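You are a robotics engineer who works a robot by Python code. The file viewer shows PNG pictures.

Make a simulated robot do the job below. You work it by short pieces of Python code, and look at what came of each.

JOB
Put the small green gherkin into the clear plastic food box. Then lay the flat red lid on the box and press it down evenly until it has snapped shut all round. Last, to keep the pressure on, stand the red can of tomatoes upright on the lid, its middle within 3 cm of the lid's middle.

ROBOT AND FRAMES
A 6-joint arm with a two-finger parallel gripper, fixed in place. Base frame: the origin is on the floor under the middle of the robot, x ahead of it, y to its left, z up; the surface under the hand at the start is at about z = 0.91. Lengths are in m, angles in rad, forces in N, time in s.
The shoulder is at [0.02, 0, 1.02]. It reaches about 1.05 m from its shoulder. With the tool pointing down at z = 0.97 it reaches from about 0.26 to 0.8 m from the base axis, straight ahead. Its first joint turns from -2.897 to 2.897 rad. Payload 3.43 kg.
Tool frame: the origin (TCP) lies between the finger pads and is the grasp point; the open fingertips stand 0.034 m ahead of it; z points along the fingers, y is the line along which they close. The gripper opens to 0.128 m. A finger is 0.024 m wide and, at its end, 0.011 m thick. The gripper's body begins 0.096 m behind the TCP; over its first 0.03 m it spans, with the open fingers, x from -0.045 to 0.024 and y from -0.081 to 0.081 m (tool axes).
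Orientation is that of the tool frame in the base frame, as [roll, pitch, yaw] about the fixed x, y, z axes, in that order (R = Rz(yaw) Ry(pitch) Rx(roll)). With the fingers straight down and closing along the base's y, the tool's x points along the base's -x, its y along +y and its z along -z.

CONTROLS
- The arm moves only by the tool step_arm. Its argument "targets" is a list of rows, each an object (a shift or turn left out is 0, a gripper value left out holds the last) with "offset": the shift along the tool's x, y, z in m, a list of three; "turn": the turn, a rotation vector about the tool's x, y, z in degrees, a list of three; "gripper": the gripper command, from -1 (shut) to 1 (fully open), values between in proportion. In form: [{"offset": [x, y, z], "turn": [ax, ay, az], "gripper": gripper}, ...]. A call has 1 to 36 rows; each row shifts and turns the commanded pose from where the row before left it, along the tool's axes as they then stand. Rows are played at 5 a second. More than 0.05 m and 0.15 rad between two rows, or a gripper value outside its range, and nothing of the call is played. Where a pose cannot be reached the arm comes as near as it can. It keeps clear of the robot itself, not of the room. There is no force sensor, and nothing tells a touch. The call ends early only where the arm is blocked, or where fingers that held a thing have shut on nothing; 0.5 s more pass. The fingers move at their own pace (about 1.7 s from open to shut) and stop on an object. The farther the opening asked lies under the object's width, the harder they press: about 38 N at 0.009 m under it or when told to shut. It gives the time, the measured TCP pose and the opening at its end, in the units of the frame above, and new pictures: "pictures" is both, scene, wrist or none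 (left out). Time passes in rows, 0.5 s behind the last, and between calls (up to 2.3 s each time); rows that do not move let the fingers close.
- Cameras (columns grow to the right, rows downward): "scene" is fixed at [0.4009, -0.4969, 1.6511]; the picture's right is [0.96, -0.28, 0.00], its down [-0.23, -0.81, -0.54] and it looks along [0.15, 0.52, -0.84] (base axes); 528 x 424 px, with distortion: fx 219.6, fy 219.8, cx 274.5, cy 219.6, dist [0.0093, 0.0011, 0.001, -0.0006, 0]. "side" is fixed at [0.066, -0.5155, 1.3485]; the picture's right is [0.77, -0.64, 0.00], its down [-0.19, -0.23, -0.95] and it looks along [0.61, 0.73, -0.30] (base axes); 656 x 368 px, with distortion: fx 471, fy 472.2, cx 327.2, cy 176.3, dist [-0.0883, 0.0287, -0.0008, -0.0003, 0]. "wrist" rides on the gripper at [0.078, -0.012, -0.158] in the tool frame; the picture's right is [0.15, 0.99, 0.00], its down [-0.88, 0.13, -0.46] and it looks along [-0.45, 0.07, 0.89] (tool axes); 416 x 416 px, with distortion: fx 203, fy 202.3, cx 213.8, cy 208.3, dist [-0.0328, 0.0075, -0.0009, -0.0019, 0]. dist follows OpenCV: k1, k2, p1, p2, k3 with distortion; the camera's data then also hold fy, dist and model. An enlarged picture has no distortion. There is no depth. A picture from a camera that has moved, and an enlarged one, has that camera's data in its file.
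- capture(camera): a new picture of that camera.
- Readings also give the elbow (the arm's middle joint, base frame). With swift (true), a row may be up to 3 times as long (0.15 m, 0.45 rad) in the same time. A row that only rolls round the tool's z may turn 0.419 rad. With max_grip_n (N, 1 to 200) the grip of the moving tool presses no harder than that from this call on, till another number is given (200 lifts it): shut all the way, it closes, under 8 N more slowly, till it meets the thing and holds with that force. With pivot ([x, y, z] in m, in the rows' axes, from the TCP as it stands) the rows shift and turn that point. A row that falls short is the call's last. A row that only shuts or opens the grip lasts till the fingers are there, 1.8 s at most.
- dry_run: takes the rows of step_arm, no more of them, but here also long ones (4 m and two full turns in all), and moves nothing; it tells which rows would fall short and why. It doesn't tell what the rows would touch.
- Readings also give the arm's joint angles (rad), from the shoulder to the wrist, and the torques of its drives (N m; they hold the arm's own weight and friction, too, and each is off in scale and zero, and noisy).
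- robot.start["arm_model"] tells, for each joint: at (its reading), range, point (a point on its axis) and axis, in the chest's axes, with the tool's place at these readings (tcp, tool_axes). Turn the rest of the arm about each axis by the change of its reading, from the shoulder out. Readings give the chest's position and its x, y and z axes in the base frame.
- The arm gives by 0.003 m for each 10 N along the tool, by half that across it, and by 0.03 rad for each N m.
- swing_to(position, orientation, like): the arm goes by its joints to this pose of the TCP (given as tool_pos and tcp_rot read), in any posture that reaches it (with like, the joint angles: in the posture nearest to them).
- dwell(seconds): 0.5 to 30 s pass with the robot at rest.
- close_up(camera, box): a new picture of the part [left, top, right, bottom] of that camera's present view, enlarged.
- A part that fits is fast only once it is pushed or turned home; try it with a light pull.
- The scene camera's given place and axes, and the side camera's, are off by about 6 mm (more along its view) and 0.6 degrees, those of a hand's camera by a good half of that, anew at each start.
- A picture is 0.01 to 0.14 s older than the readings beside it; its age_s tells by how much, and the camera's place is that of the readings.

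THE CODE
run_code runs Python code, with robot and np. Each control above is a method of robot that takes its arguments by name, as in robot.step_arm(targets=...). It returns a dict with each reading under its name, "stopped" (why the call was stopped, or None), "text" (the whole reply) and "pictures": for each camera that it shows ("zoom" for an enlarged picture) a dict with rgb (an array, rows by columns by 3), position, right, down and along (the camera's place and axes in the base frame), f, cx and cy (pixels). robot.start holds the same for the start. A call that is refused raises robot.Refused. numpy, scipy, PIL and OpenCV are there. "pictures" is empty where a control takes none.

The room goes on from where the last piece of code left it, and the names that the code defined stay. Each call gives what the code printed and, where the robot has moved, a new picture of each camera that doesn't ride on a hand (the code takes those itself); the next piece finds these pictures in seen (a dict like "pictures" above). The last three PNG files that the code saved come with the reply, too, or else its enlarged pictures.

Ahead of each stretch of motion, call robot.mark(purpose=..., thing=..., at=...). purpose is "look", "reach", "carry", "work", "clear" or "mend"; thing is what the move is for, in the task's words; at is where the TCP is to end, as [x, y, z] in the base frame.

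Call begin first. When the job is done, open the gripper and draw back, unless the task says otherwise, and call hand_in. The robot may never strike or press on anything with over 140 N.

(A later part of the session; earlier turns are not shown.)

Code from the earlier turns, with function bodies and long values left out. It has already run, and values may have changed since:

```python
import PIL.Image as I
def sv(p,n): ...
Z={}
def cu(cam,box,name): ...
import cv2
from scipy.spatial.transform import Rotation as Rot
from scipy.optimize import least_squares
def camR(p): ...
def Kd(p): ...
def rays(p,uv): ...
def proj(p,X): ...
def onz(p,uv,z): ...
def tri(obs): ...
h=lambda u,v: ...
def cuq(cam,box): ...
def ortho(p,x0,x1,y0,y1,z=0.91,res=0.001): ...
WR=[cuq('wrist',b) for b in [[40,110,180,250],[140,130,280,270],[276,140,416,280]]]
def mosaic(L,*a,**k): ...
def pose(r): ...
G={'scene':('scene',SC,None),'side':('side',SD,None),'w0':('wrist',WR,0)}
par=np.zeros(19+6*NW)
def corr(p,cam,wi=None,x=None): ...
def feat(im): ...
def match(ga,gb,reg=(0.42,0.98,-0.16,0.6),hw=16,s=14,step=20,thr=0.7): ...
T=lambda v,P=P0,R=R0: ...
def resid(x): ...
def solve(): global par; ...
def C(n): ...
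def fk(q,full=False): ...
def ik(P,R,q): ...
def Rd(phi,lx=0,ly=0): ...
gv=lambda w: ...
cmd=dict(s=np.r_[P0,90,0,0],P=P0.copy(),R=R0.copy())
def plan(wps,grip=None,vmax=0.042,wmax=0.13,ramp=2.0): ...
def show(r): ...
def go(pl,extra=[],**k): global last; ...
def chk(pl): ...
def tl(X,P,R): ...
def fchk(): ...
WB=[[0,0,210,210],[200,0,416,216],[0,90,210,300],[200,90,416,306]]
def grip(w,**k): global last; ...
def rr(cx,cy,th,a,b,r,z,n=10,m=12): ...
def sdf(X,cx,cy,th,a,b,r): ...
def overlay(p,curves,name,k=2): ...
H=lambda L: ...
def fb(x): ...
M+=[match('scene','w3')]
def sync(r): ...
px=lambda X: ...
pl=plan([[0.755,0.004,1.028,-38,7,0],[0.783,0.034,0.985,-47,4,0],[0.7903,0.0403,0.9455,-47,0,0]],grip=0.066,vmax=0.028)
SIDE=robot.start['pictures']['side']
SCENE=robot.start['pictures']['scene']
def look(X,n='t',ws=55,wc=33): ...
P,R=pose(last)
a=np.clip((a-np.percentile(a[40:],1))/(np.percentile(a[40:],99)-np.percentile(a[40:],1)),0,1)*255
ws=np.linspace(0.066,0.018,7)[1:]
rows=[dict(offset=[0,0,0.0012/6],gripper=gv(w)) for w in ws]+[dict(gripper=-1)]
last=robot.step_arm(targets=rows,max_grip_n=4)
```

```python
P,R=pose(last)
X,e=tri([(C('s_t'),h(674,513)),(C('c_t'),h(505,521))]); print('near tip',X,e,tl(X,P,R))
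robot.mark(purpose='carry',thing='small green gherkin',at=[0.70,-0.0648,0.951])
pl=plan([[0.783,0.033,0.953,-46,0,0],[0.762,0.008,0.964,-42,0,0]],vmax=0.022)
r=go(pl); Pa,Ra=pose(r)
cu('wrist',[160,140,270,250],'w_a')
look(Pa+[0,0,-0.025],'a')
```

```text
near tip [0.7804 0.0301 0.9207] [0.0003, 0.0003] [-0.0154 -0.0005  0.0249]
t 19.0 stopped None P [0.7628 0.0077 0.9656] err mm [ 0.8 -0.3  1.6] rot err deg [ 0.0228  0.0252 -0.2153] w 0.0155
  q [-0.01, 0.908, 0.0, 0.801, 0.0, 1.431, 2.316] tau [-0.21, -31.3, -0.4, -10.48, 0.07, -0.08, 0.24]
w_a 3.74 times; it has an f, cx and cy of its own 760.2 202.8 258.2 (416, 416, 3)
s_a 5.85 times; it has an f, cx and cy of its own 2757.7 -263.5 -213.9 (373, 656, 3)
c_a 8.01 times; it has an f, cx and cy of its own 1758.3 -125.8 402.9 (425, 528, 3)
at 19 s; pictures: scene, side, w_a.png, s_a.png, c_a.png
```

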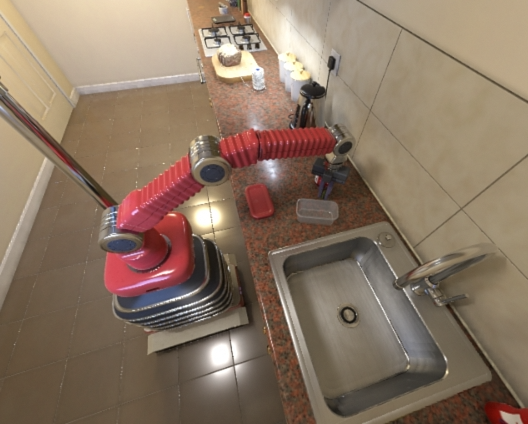

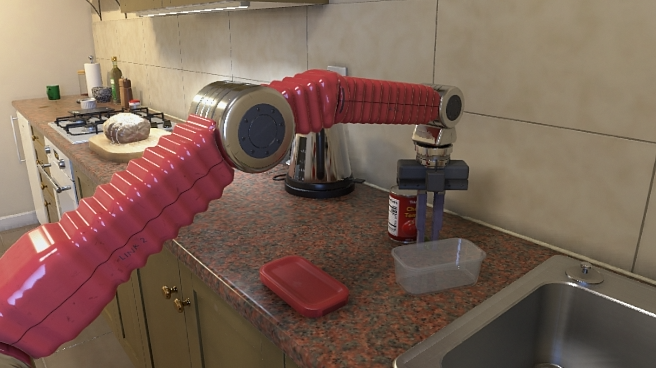

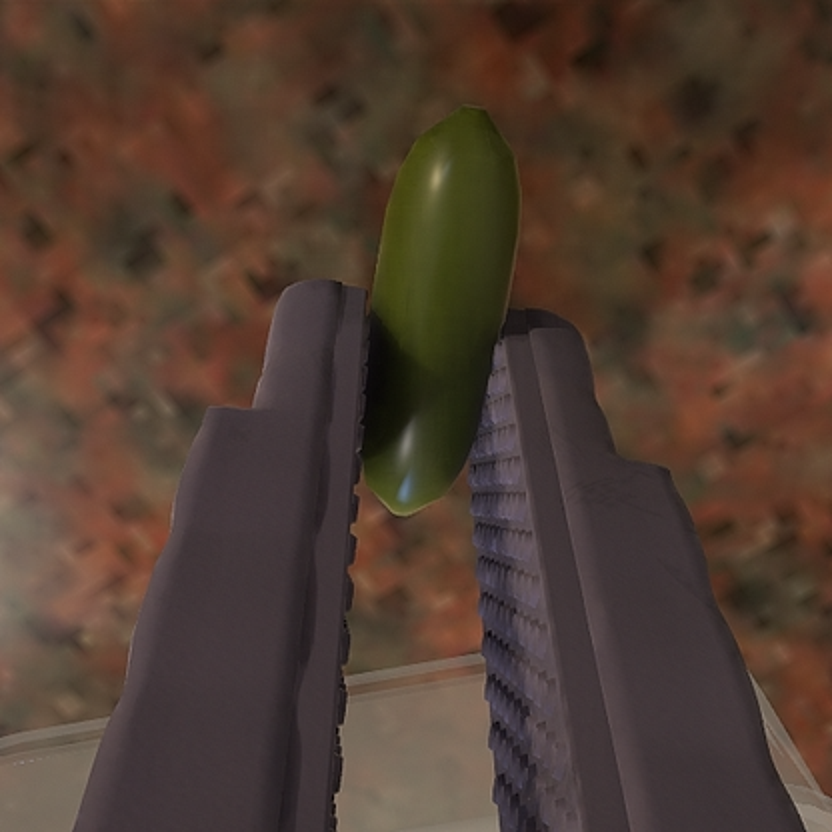

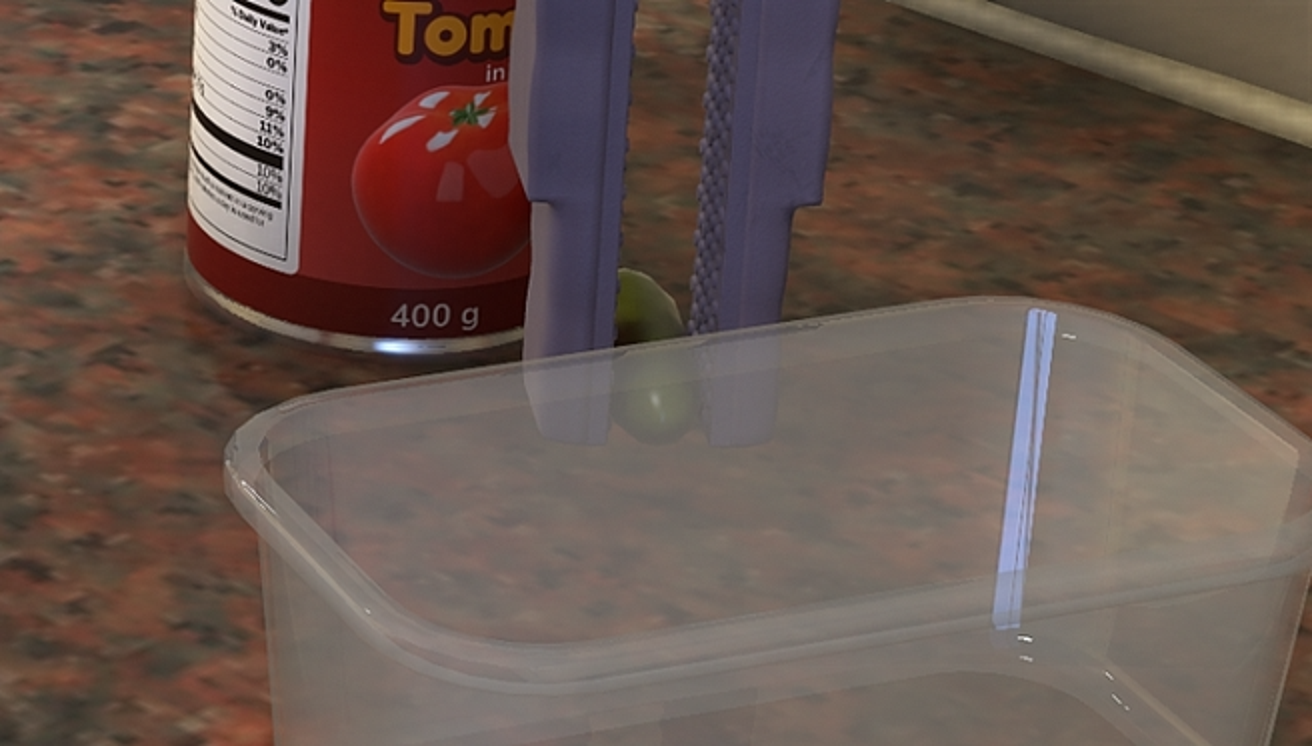

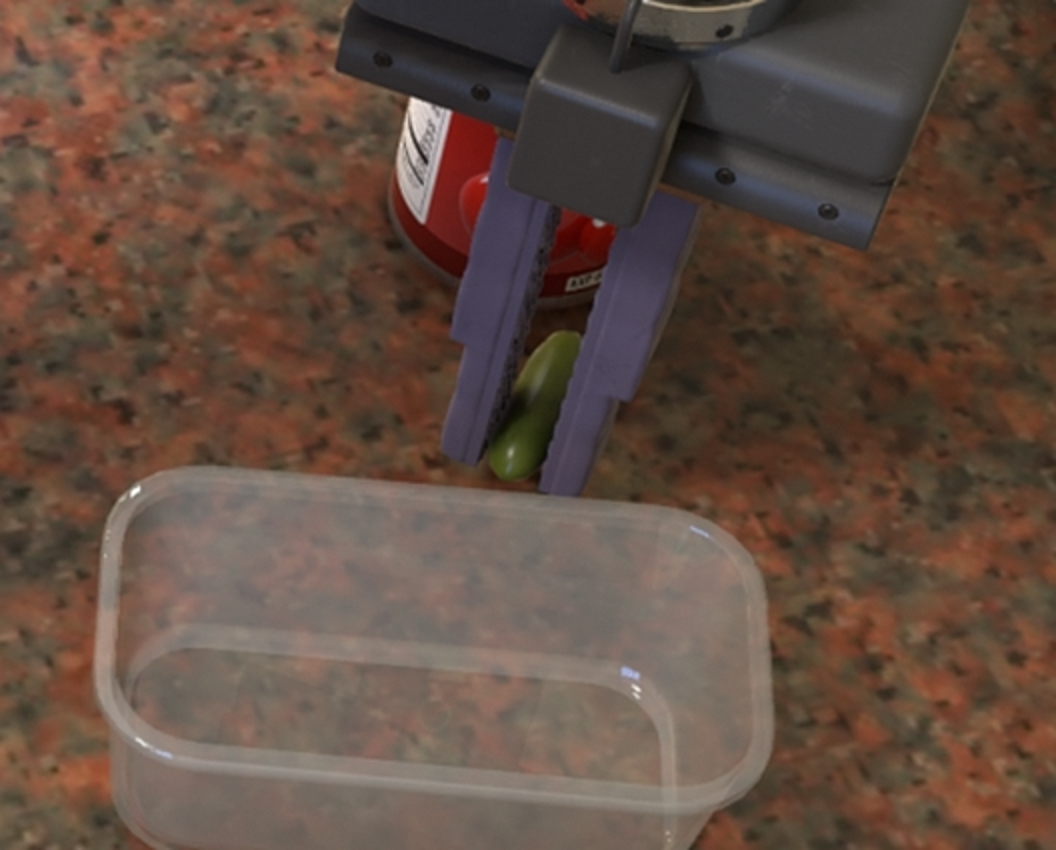

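```python
def gm(p):
    a=p['rgb'].astype(float); m=((a[...,1]>a[...,0]*1.0)&(a[...,1]>a[...,2]*1.7)&(a[...,1]>25)).astype(np.uint8)
    m=cv2.morphologyEx(m,cv2.MORPH_OPEN,np.ones((5,5))); n,l,st,c=cv2.connectedComponentsWithStats(m); k=1+np.argmax(st[1:,4]); return st[k],c[k]
print(gm(Z['w_a']))
last=robot.dwell(seconds=1.0); show(last)
cu('wrist',[160,140,270,250],'w_b'); print(gm(Z['w_b']))
look(Pa+[0,0,-0.025],'b')
```

```text
(array([ 190,  100,   52,  150, 4327], dtype=int32), array([218.8371, 166.4407]))
t 20.0 stopped None P [0.763  0.0078 0.9656] err mm [ 1.  -0.2  1.6] rot err deg [-0.0622  0.102  -0.2154] w 0.0155
  q [-0.01, 0.909, 0.0, 0.799, 0.0, 1.433, 2.318] tau [-0.28, -31.44, -0.17, -10.02, 0.12, -0.11, 0.19]
w_b 3.74 times; it has an f, cx and cy of its own 760.2 202.8 258.2 (416, 416, 3)
(array([ 191,   60,   50,  190, 4855], dtype=int32), array([219.6966, 158.5621]))
s_b 5.85 times; it has an f, cx and cy of its own 2757.7 -263.5 -213.9 (373, 656, 3)
c_b 8.01 times; it has an f, cx and cy of its own 1758.3 -125.8 402.9 (425, 528, 3)
at 20 s; pictures: scene, side, w_b.png, s_b.png, c_b.png
```

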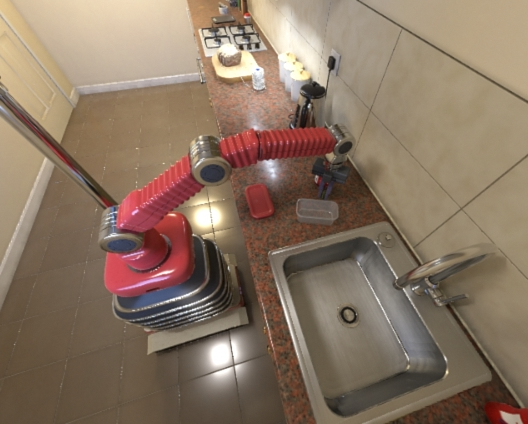

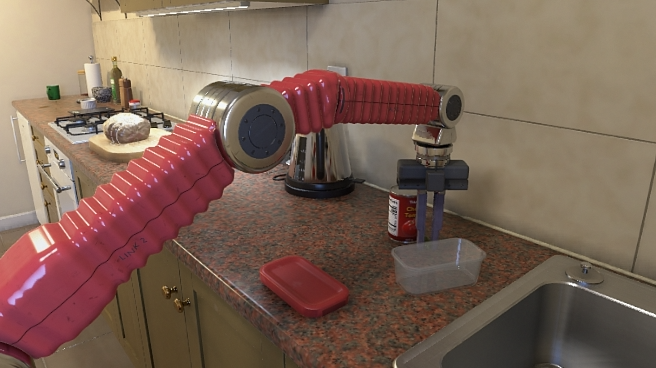

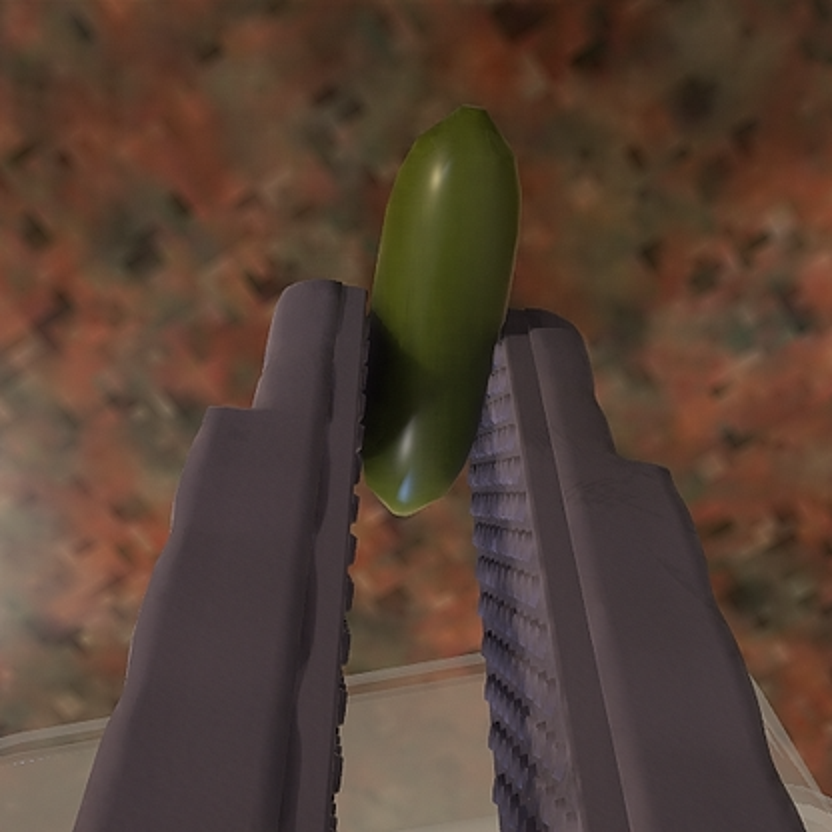

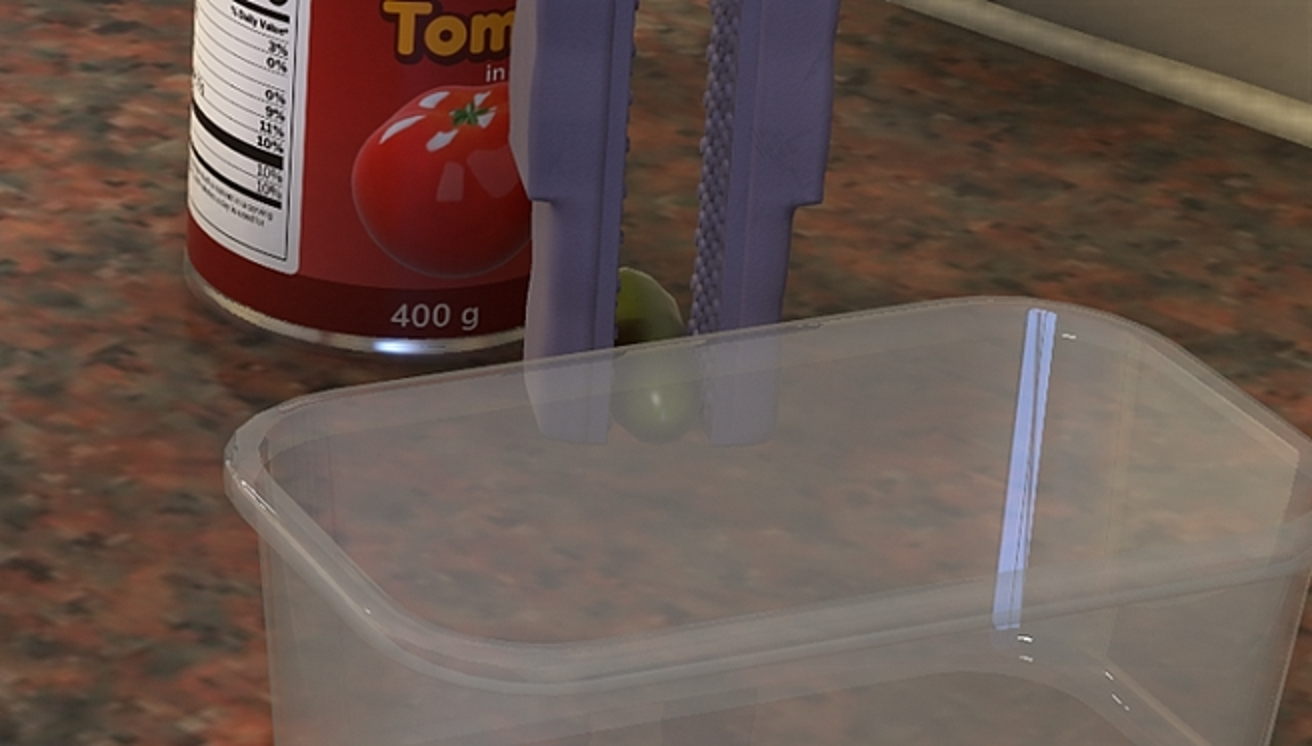

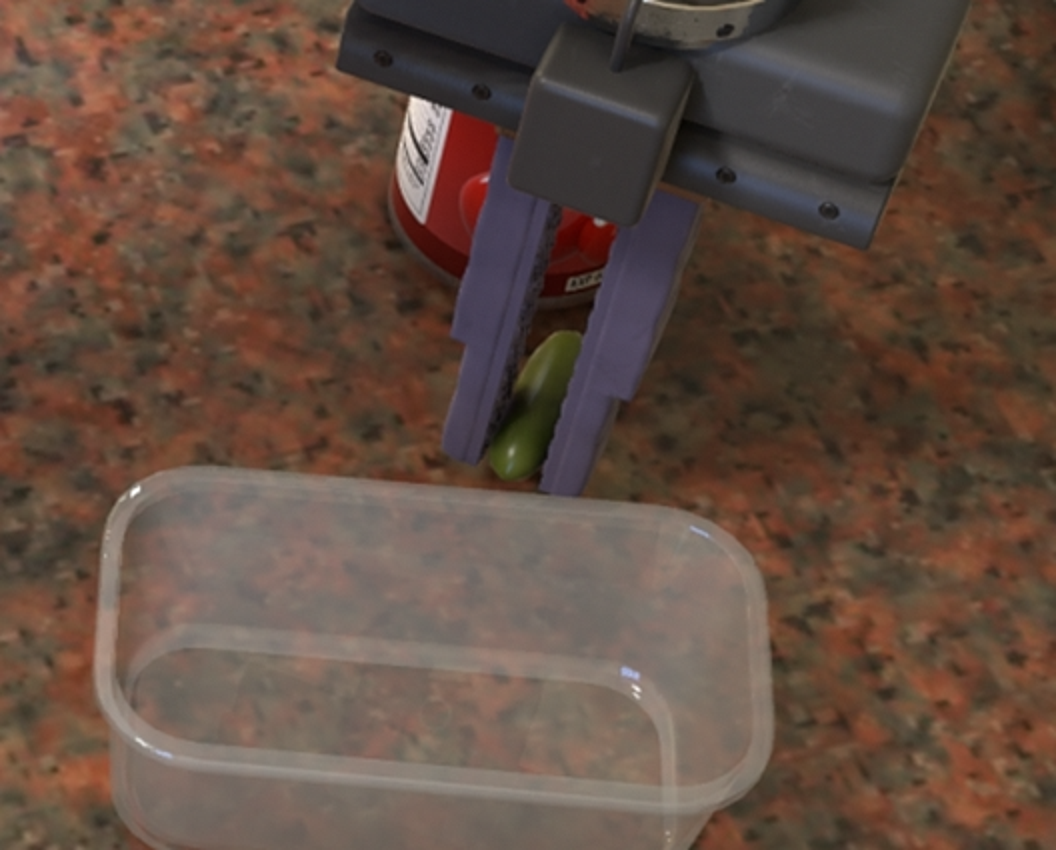

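```python
pl=plan([[0.754,-0.002,1.012,-40,1.5,0],[0.725,-0.038,1.032,-35,1,0],[0.697,-0.071,1.018,-30.5,0,0],[0.6947,-0.0743,0.99,-30,0,0],[0.6947,-0.0743,0.951,-30,0,0]],vmax=0.024)
print(len(pl[0]),robot.dry_run(targets=pl[0])['text'])
r=go(pl); P4,R4=pose(r)
cu('wrist',[100,80,330,310],'w_t')
look([0.70,-0.065,0.945],ws=60)
```

```text
12 every row is in reach
t 23.2 stopped None P [ 0.6948 -0.0724  0.9521] err mm [0.1 1.9 1.1] rot err deg [ 0.0666  0.0008 -0.0113] w 0.0155
  q [0.108, 0.698, 0.0, 1.208, 0.002, 1.234, 1.986] tau [0.0, -28.25, -0.2, -9.67, 0.15, -0.06, 0.22]
w_t 1.76 times; it has an f, cx and cy of its own 358.2 204.8 231.9 (416, 416, 3)
s_t 5.34 times; it has an f, cx and cy of its own 2515.0 -266.8 -293.4 (373, 656, 3)
c_t 8.00 times; it has an f, cx and cy of its own 1756.2 -67.9 271.9 (425, 528, 3)
at 23 s; pictures: scene, side, w_t.png, s_t.png, c_t.png
```

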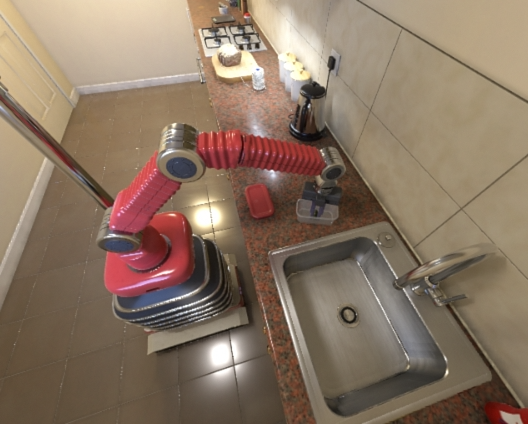

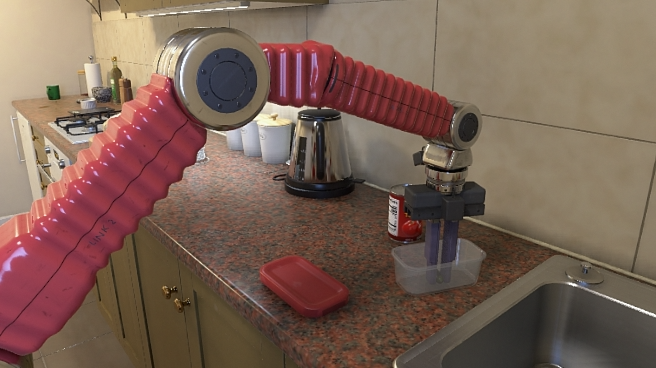

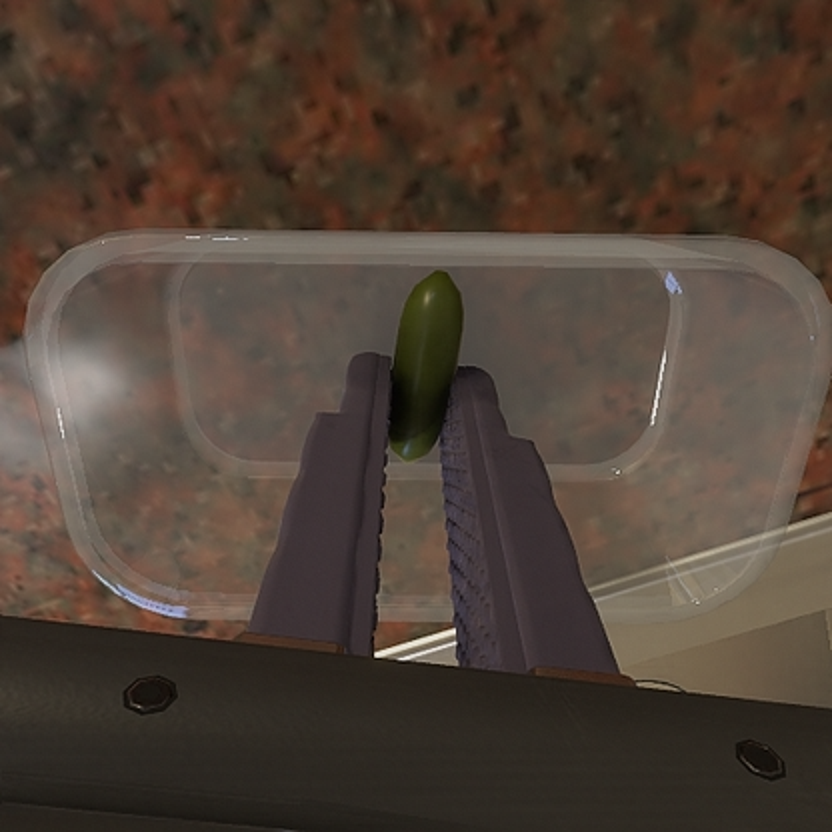

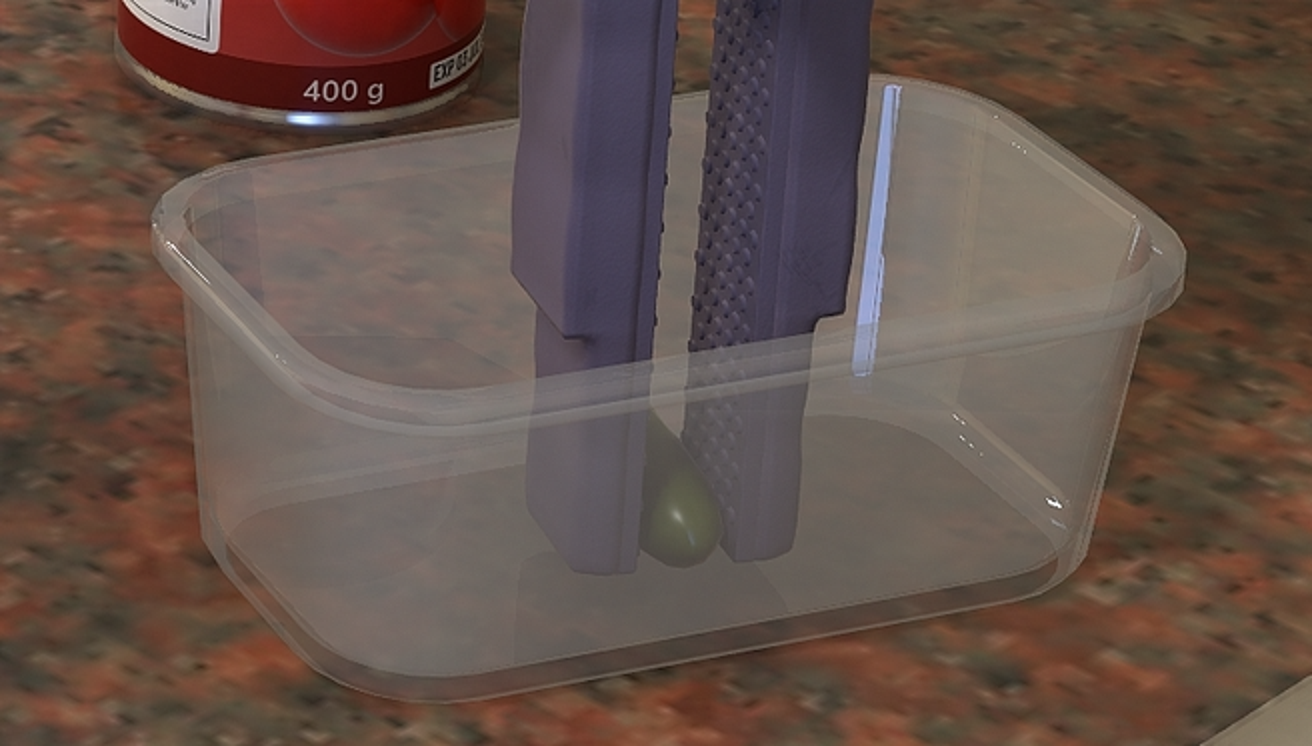

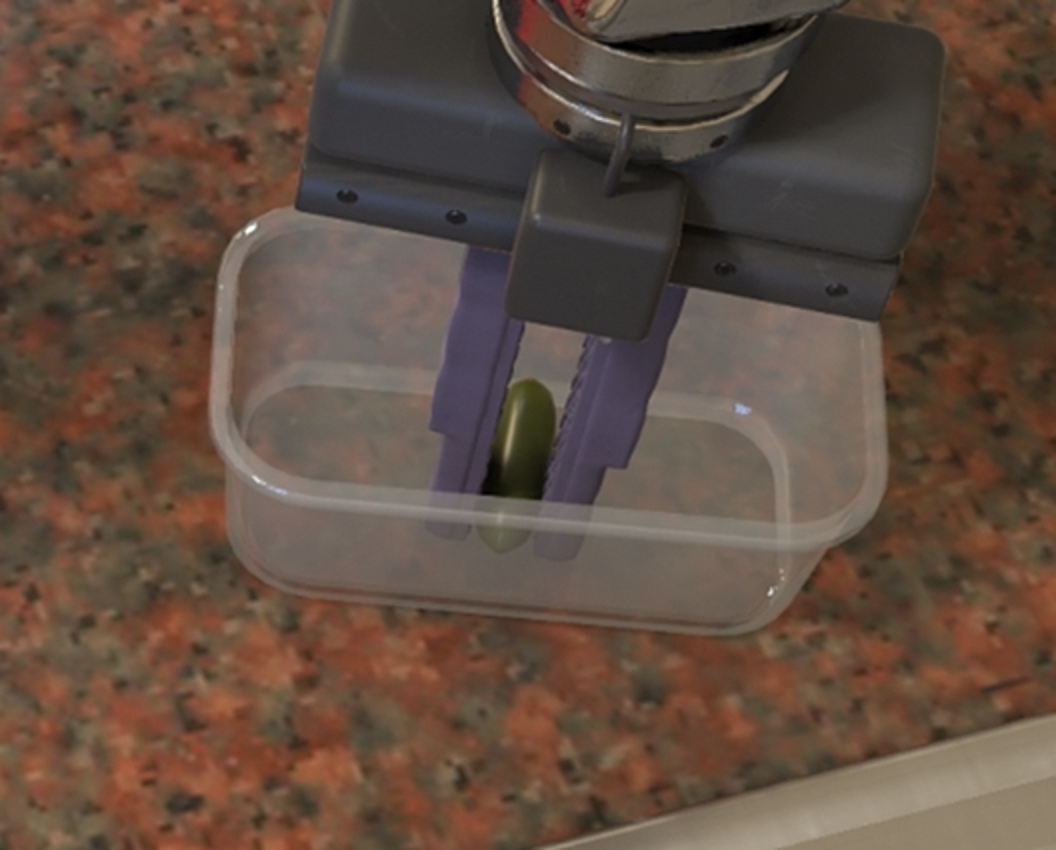

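```python
G['w4']=('wrist',[cuq('wrist',b) for b in WB],4)
Z['w_box4']=cuq('wrist',[85,70,345,330]); Z['w_box4']['wi']=4
M+=[match('scene','w4')]; solve()
LB={'s_lid':H([(180,335),(250,398),(400,527),(500,611),(570,667),(640,702),(720,715),(790,708),(1070,568)]),'c_lid':H([(385,692),(420,720),(465,732),(705,668),(730,635),(310,445),(360,632)])}
LT={'s_lid':H([(172,240),(1088,455),(640,621),(740,635),(800,628),(1083,478)]),'c_lid':H([(625,225),(680,380),(735,550),(340,187),(420,167),(500,153),(570,163),(290,220),(440,698),(722,620)])}
def fl(x):
    o=[sdf(onz(C(n),uv,par[18]),*x[:6]) for n,uv in LB.items()]+[sdf(onz(C(n),uv,par[18]+x[6]),*x[:6]) for n,uv in LT.items()]
    return np.concatenate(o)*1000
s=least_squares(fl,[0.5,0.07,1.58,0.085,0.049,0.027,0.014],x_scale=0.001); LD=s.x; print(LD,np.degrees(LD[2]),s.fun.round(1))
cv=[rr(*LD[:6],par[18]),rr(*LD[:6],par[18]+LD[6])]
overlay(C('c_lid'),cv,'o.png'); overlay(C('s_lid'),cv,'o2.png'); overlay(corr(WR[0],'wrist',0),cv,'o3.png',3);
```

```text
scene w4 69 median shift [0.0007 0.0004 0.    ]
cost 172.4742740359162 z 0.9113898656100347 +- 0.0005977628001323306
[[-0.0007 -0.0018 -0.0105  0.0019  0.005  -0.0007]
 [ 0.0018 -0.0006 -0.0012  0.0041  0.004   0.004 ]
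 [-0.0013  0.0009  0.0045  0.     -0.0016  0.0019]]
[[ 0.0001 -0.0001  0.0001 -0.0005  0.0011 -0.0009]
 [ 0.0005 -0.001  -0.001  -0.0007 -0.0005 -0.0014]
 [-0.0001  0.0003  0.     -0.0002 -0.001  -0.0001]
 [ 0.0004  0.0009  0.0006  0.001   0.0012  0.0001]
 [-0.0004 -0.0001  0.0002 -0.0007  0.      0.0015]]
scene side med mm 0.058
scene w0 med mm 0.063
side w0 med mm 0.038
scene w1 med mm 0.063
side w1 med mm 0.052
scene w2 med mm 0.065
scene w3 med mm 0.081
scene w4 med mm 0.085
finger res mm [ 0.7256  0.6095 -0.4025  0.47    0.0008 -0.8368 -0.4704 -0.7124  0.3182 -0.6861  0.4255  0.172   0.1062  0.0296  0.8237  0.3755  0.1106  0.0988]
[0.5009 0.0731 1.5404 0.0897 0.0481 0.0312 0.0145] 88.25584183063192 [-1.3 -2.6 -0.8 -0.1  0.  -0.3 -0.2 -0.5 -0.9  0.5  0.6  0.1 -0.5  0.3  2.3  0.9 -0.2  0.2 -0.5  0.2  0.3 -0.  -1.1  0.6  1.  -0.1  0.2 -0.  -0.7
  1.6  0.7  0.4]
at 23 s; pictures: o.png, o2.png, o3.png
```

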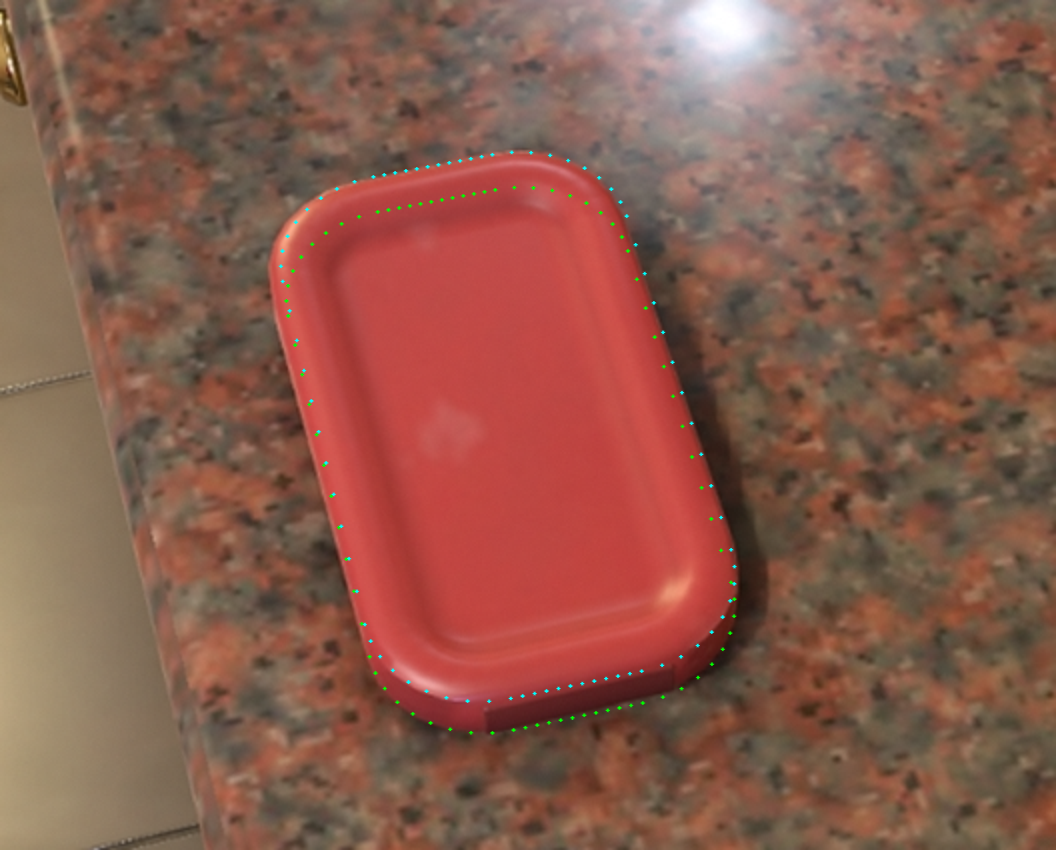

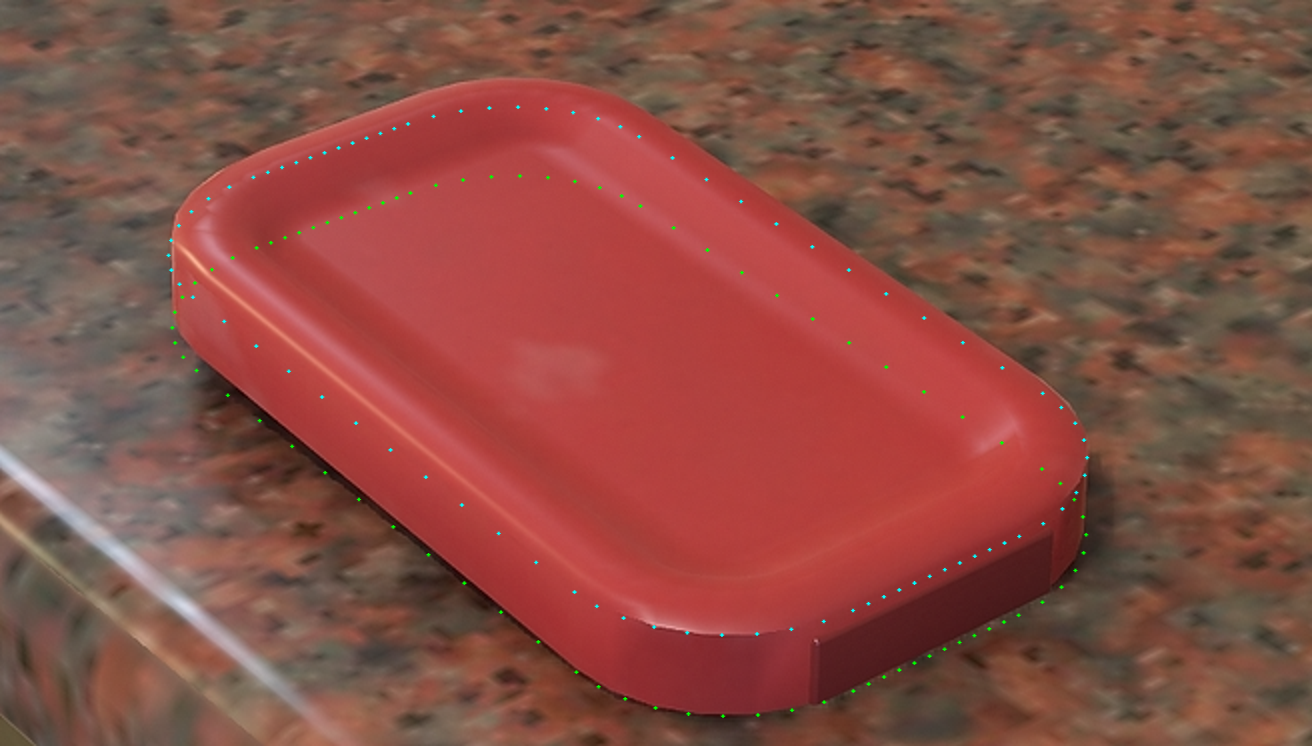

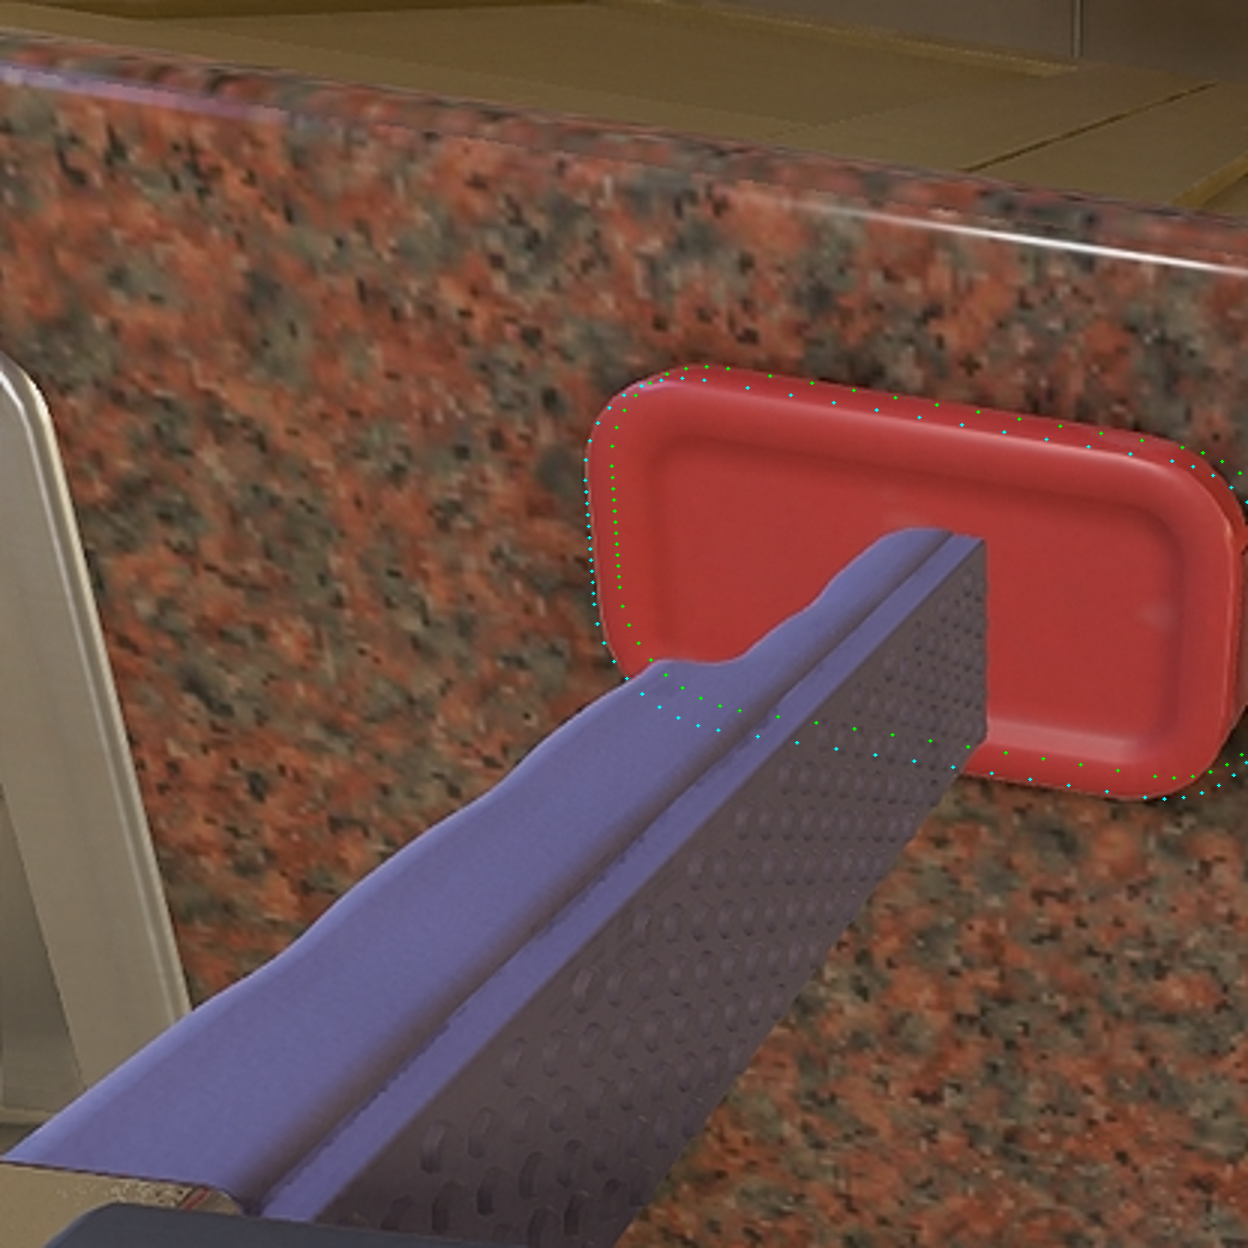

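```python
robot.mark(purpose='clear',thing='small green gherkin',at=[0.6947,-0.0743,1.02])
grip(0.032,max_grip_n=20)
robot.mark(purpose='reach',thing='flat red lid',at=[0.4995,0.071,0.949])
pl=plan([[0.6945,-0.074,1.01,-30,0,0],[0.665,-0.05,1.045,-25,0,0],[0.54,0.042,1.035,-5,0,0],[0.4995,0.071,0.995,0.5,0,0]],grip=lambda t,s:0.128 if s[0]<0.685 else None,vmax=0.036)
print(len(pl[0]),robot.dry_run(targets=pl[0])['text'])
r=go(pl); P5,R5=pose(r)
G['w5']=('wrist',[cuq('wrist',b) for b in WB],5)
cu('wrist',[95,65,335,305],'w_lid')['wi']=5
cu('wrist',[165,70,275,180],'w_lid2')['wi']=5
cu('side',[382,228,502,300],'s_box2');
```

```text
t 23.9 stopped None P [ 0.6944 -0.0721  0.9518] err mm [-0.3  2.2  0.8] rot err deg [-0.0326  0.0581 -0.0113] w 0.0317
  q [0.106, 0.698, 0.0, 1.21, 0.002, 1.234, 1.986] tau [-0.14, -28.14, -0.12, -9.95, 0.1, -0.05, 0.23]
12 every row is in reach
t 26.7 stopped None P [0.4995 0.0689 0.9924] err mm [ 0.  -2.1 -2.6] rot err deg [ 0.0015 -0.1485  0.1419] w 0.1282
  q [-0.145, 0.187, 0.0, 1.892, -0.002, 1.059, 1.707] tau [-0.05, -16.51, -0.29, -9.53, 0.16, 0.01, 0.18]
w_lid 1.69 times; it has an f, cx and cy of its own 342.7 204.8 248.5 (416, 416, 3)
w_lid2 3.69 times; it has an f, cx and cy of its own 749.9 183.6 520.9 (416, 416, 3)
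s_box2 5.04 times; it has an f, cx and cy of its own 2373.3 -259.1 -260.6 (373, 656, 3)
at 27 s; pictures: scene, side, w_lid.png, w_lid2.png, s_box2.png
```

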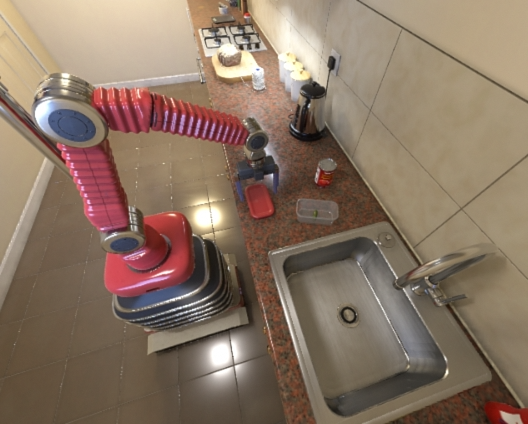

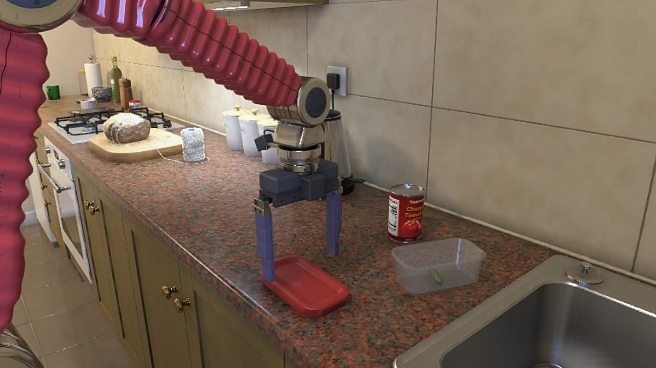

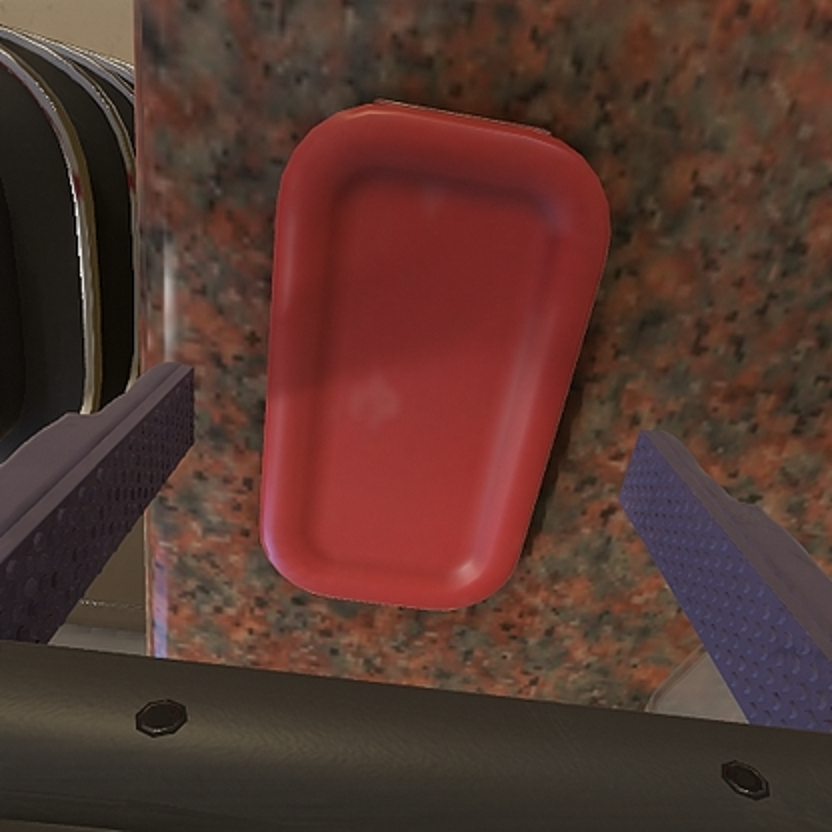

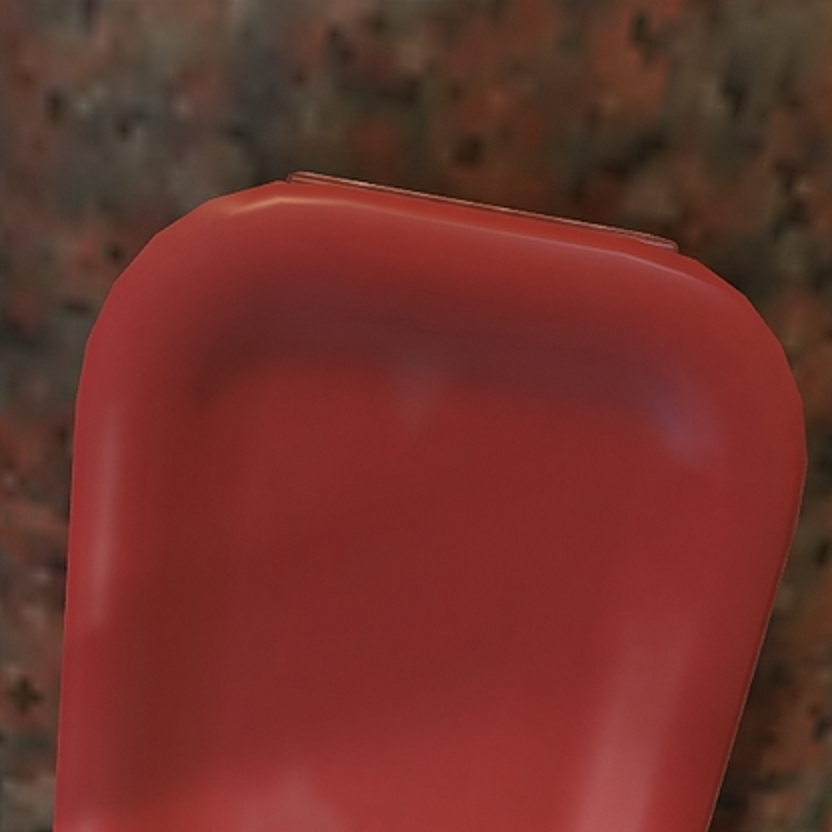

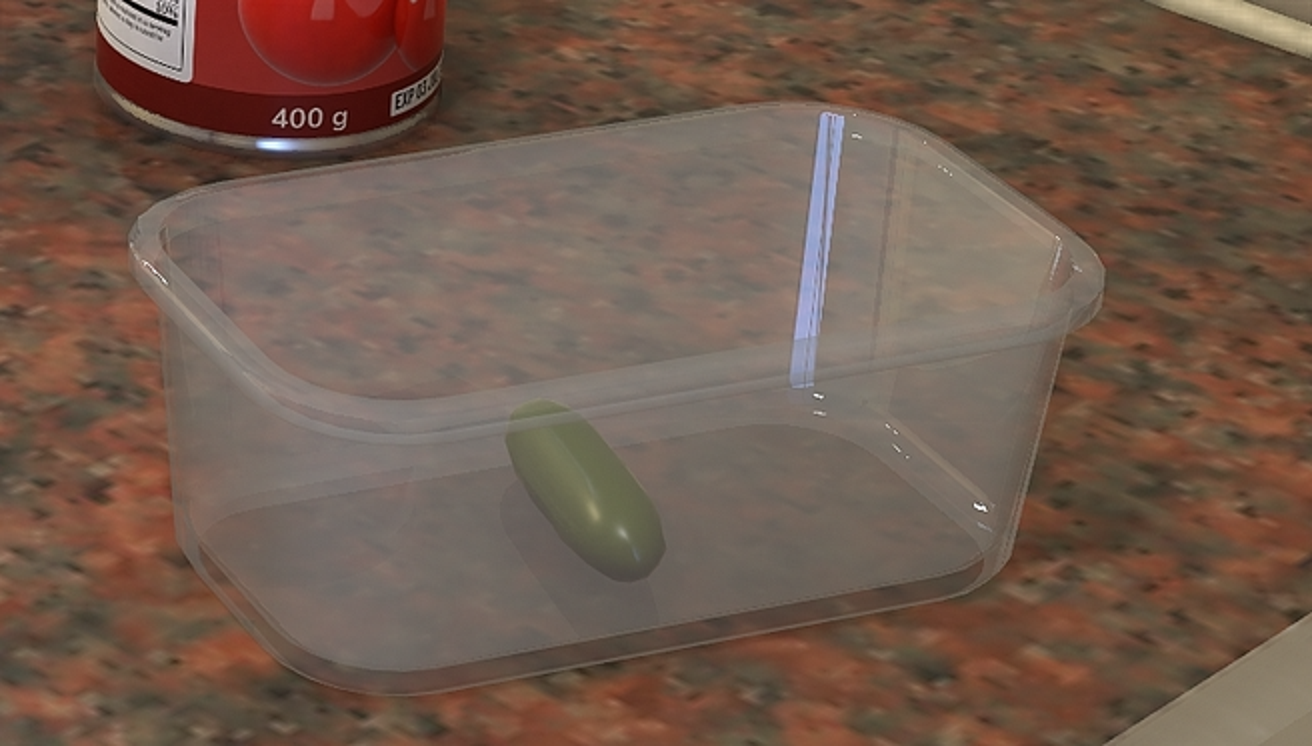

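```python
from scipy.spatial import ConvexHull
from scipy.ndimage import map_coordinates
M+=[match('scene','w5')]; solve()
def lidpts(x,sh):
    a,b,r,h1,h2,d=sh
    L=np.vstack([rr(0,0,0,a,b,r,0,m=2),rr(0,0,0,a,b,r,h1,m=2),rr(0,0,0,a-d,b-d,r-d,h2,m=2)])
    return L@Rot.from_euler('xyz',x[3:6]).as_matrix().T+x[:3]
def hull(p,X):
    uv=proj(p,X); return uv,ConvexHull(uv)
def redf(rgb):
    a=rgb.astype(float)+6
    return np.dstack([np.log(a[...,0]/a[...,1]),0.8*np.log(a[...,2]/a[...,1]),0.5*np.log(a[...,0])])
def edges(p,X,rng=0.003,step=4):
    uv,hl=hull(p,X); V=uv[hl.vertices]; V=np.vstack([V,V[:1]]); L=np.r_[0,np.cumsum(np.linalg.norm(np.diff(V,axis=0),axis=1))]
    t=np.arange(0,L[-1],step); pt=np.c_[np.interp(t,L,V[:,0]),np.interp(t,L,V[:,1])]
    tg=np.roll(pt,-1,0)-np.roll(pt,1,0); n=np.c_[tg[:,1],-tg[:,0]]; n/=np.linalg.norm(n,axis=1)[:,None]
    k=p['f']/np.linalg.norm(X.mean(0)-p['position']); s=np.arange(-rng*k-2,rng*k+2,0.25)
    F=redf(p['rgb']); f=F.sum(2); out=[]; Hh,Ww=f.shape
    for a,b in zip(pt,n):
        q=a+s[:,None]*b
        if q.min()<1 or q[:,0].max()>Ww-2 or q[:,1].max()>Hh-2: continue
        v=map_coordinates(f,[q[:,1],q[:,0]],order=1)
        g=np.convolve(v,np.r_[-np.ones(6),0,np.ones(6)]/6,'valid'); i=np.argmax(g)
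        ins=map_coordinates(F[...,0],[q[i:i+1,1],q[i:i+1,0]],order=1)[0]
        if g[i]>0.3 and 0<i<len(g)-1 and ins>0.7: out.append(q[i+6])
    return np.array(out),k
def fitlid(pics,x,sh,free=True,rngs=(0.005,0.002,0.0015)):
    for rng in rngs:
        E=[edges(p,lidpts(x,sh),rng) for p in pics]
        def f(v):
            X=lidpts(v[:6],v[6:] if free else sh); o=[]
            for p,(e,k) in zip(pics,E):
                eq=hull(p,X)[1].equations; o.append((e@eq[:,:2].T+eq[:,2]).max(1)/k*1000)
            return np.concatenate(o)
        s=least_squares(f,np.r_[x,sh] if free else x,x_scale=0.001,loss='cauchy',f_scale=0.25,diff_step=None)
        x=s.x[:6]
        if free: sh=s.x[6:]
    print('lid',x[:3],'rpy',np.degrees(x[3:]),'shape',sh,'n',[len(e) for e,k in E],'med mm',np.median(np.abs(s.fun)).round(3))
    return x,sh
Z['w_lid0']=WR[0]; Z['w_lid0']['wi']=0
pics=[C(n) for n in ('s_lid','c_lid','w_lid','w_lid0')]
LX,SH=fitlid(pics,np.array([0.4995,0.070,0.914,0,-0.02,1.575]),np.array([0.085,0.049,0.029,0.014,0.017,0.004]))
for p,n in zip(pics,['o.png','o2.png','o3.png']): overlay(p,np.split(lidpts(LX,SH),3),n)
```

```text
scene w5 111 median shift [0.0003 0.0004 0.    ]
cost 224.40746035569575 z 0.9114116751674225 +- 0.000569700541241558
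[[-0.001  -0.0018 -0.0104  0.0018  0.0052 -0.0004]
 [ 0.0014 -0.0007 -0.0011  0.0041  0.0044  0.0041]
 [-0.0012  0.0009  0.0047  0.     -0.0019  0.0022]]
[[ 0.0001 -0.0001  0.0002 -0.0003  0.0011 -0.0009]
 [ 0.0005 -0.0009 -0.001  -0.0007 -0.0007 -0.0013]
 [-0.0001  0.0004  0.0001 -0.0002 -0.0011 -0.    ]
 [ 0.0003  0.001   0.0007  0.0011  0.0011  0.0002]
 [-0.0004 -0.0001  0.0003 -0.0006 -0.0001  0.0015]
 [ 0.0002 -0.0003 -0.0004 -0.0002  0.0005 -0.0003]]
scene side med mm 0.058
scene w0 med mm 0.063
side w0 med mm 0.038
scene w1 med mm 0.065
side w1 med mm 0.051
scene w2 med mm 0.065
scene w3 med mm 0.08
scene w4 med mm 0.088
scene w5 med mm 0.101
finger res mm [ 0.6859  0.6204 -0.3793  0.4817 -0.0068 -0.7709 -0.5054 -0.7114  0.2957 -0.7053  0.3777  0.1658  0.0789 -0.0066  0.769   0.3705  0.0749  0.0626]
lid [0.4991 0.07   0.9163] rpy [-0.1995 -3.4025 90.033 ] shape [0.0852 0.049  0.0305 0.014  0.0155 0.001 ] n [232, 178, 162, 101] med mm 0.119
at 27 s; pictures: o.png, o2.png, o3.png
```

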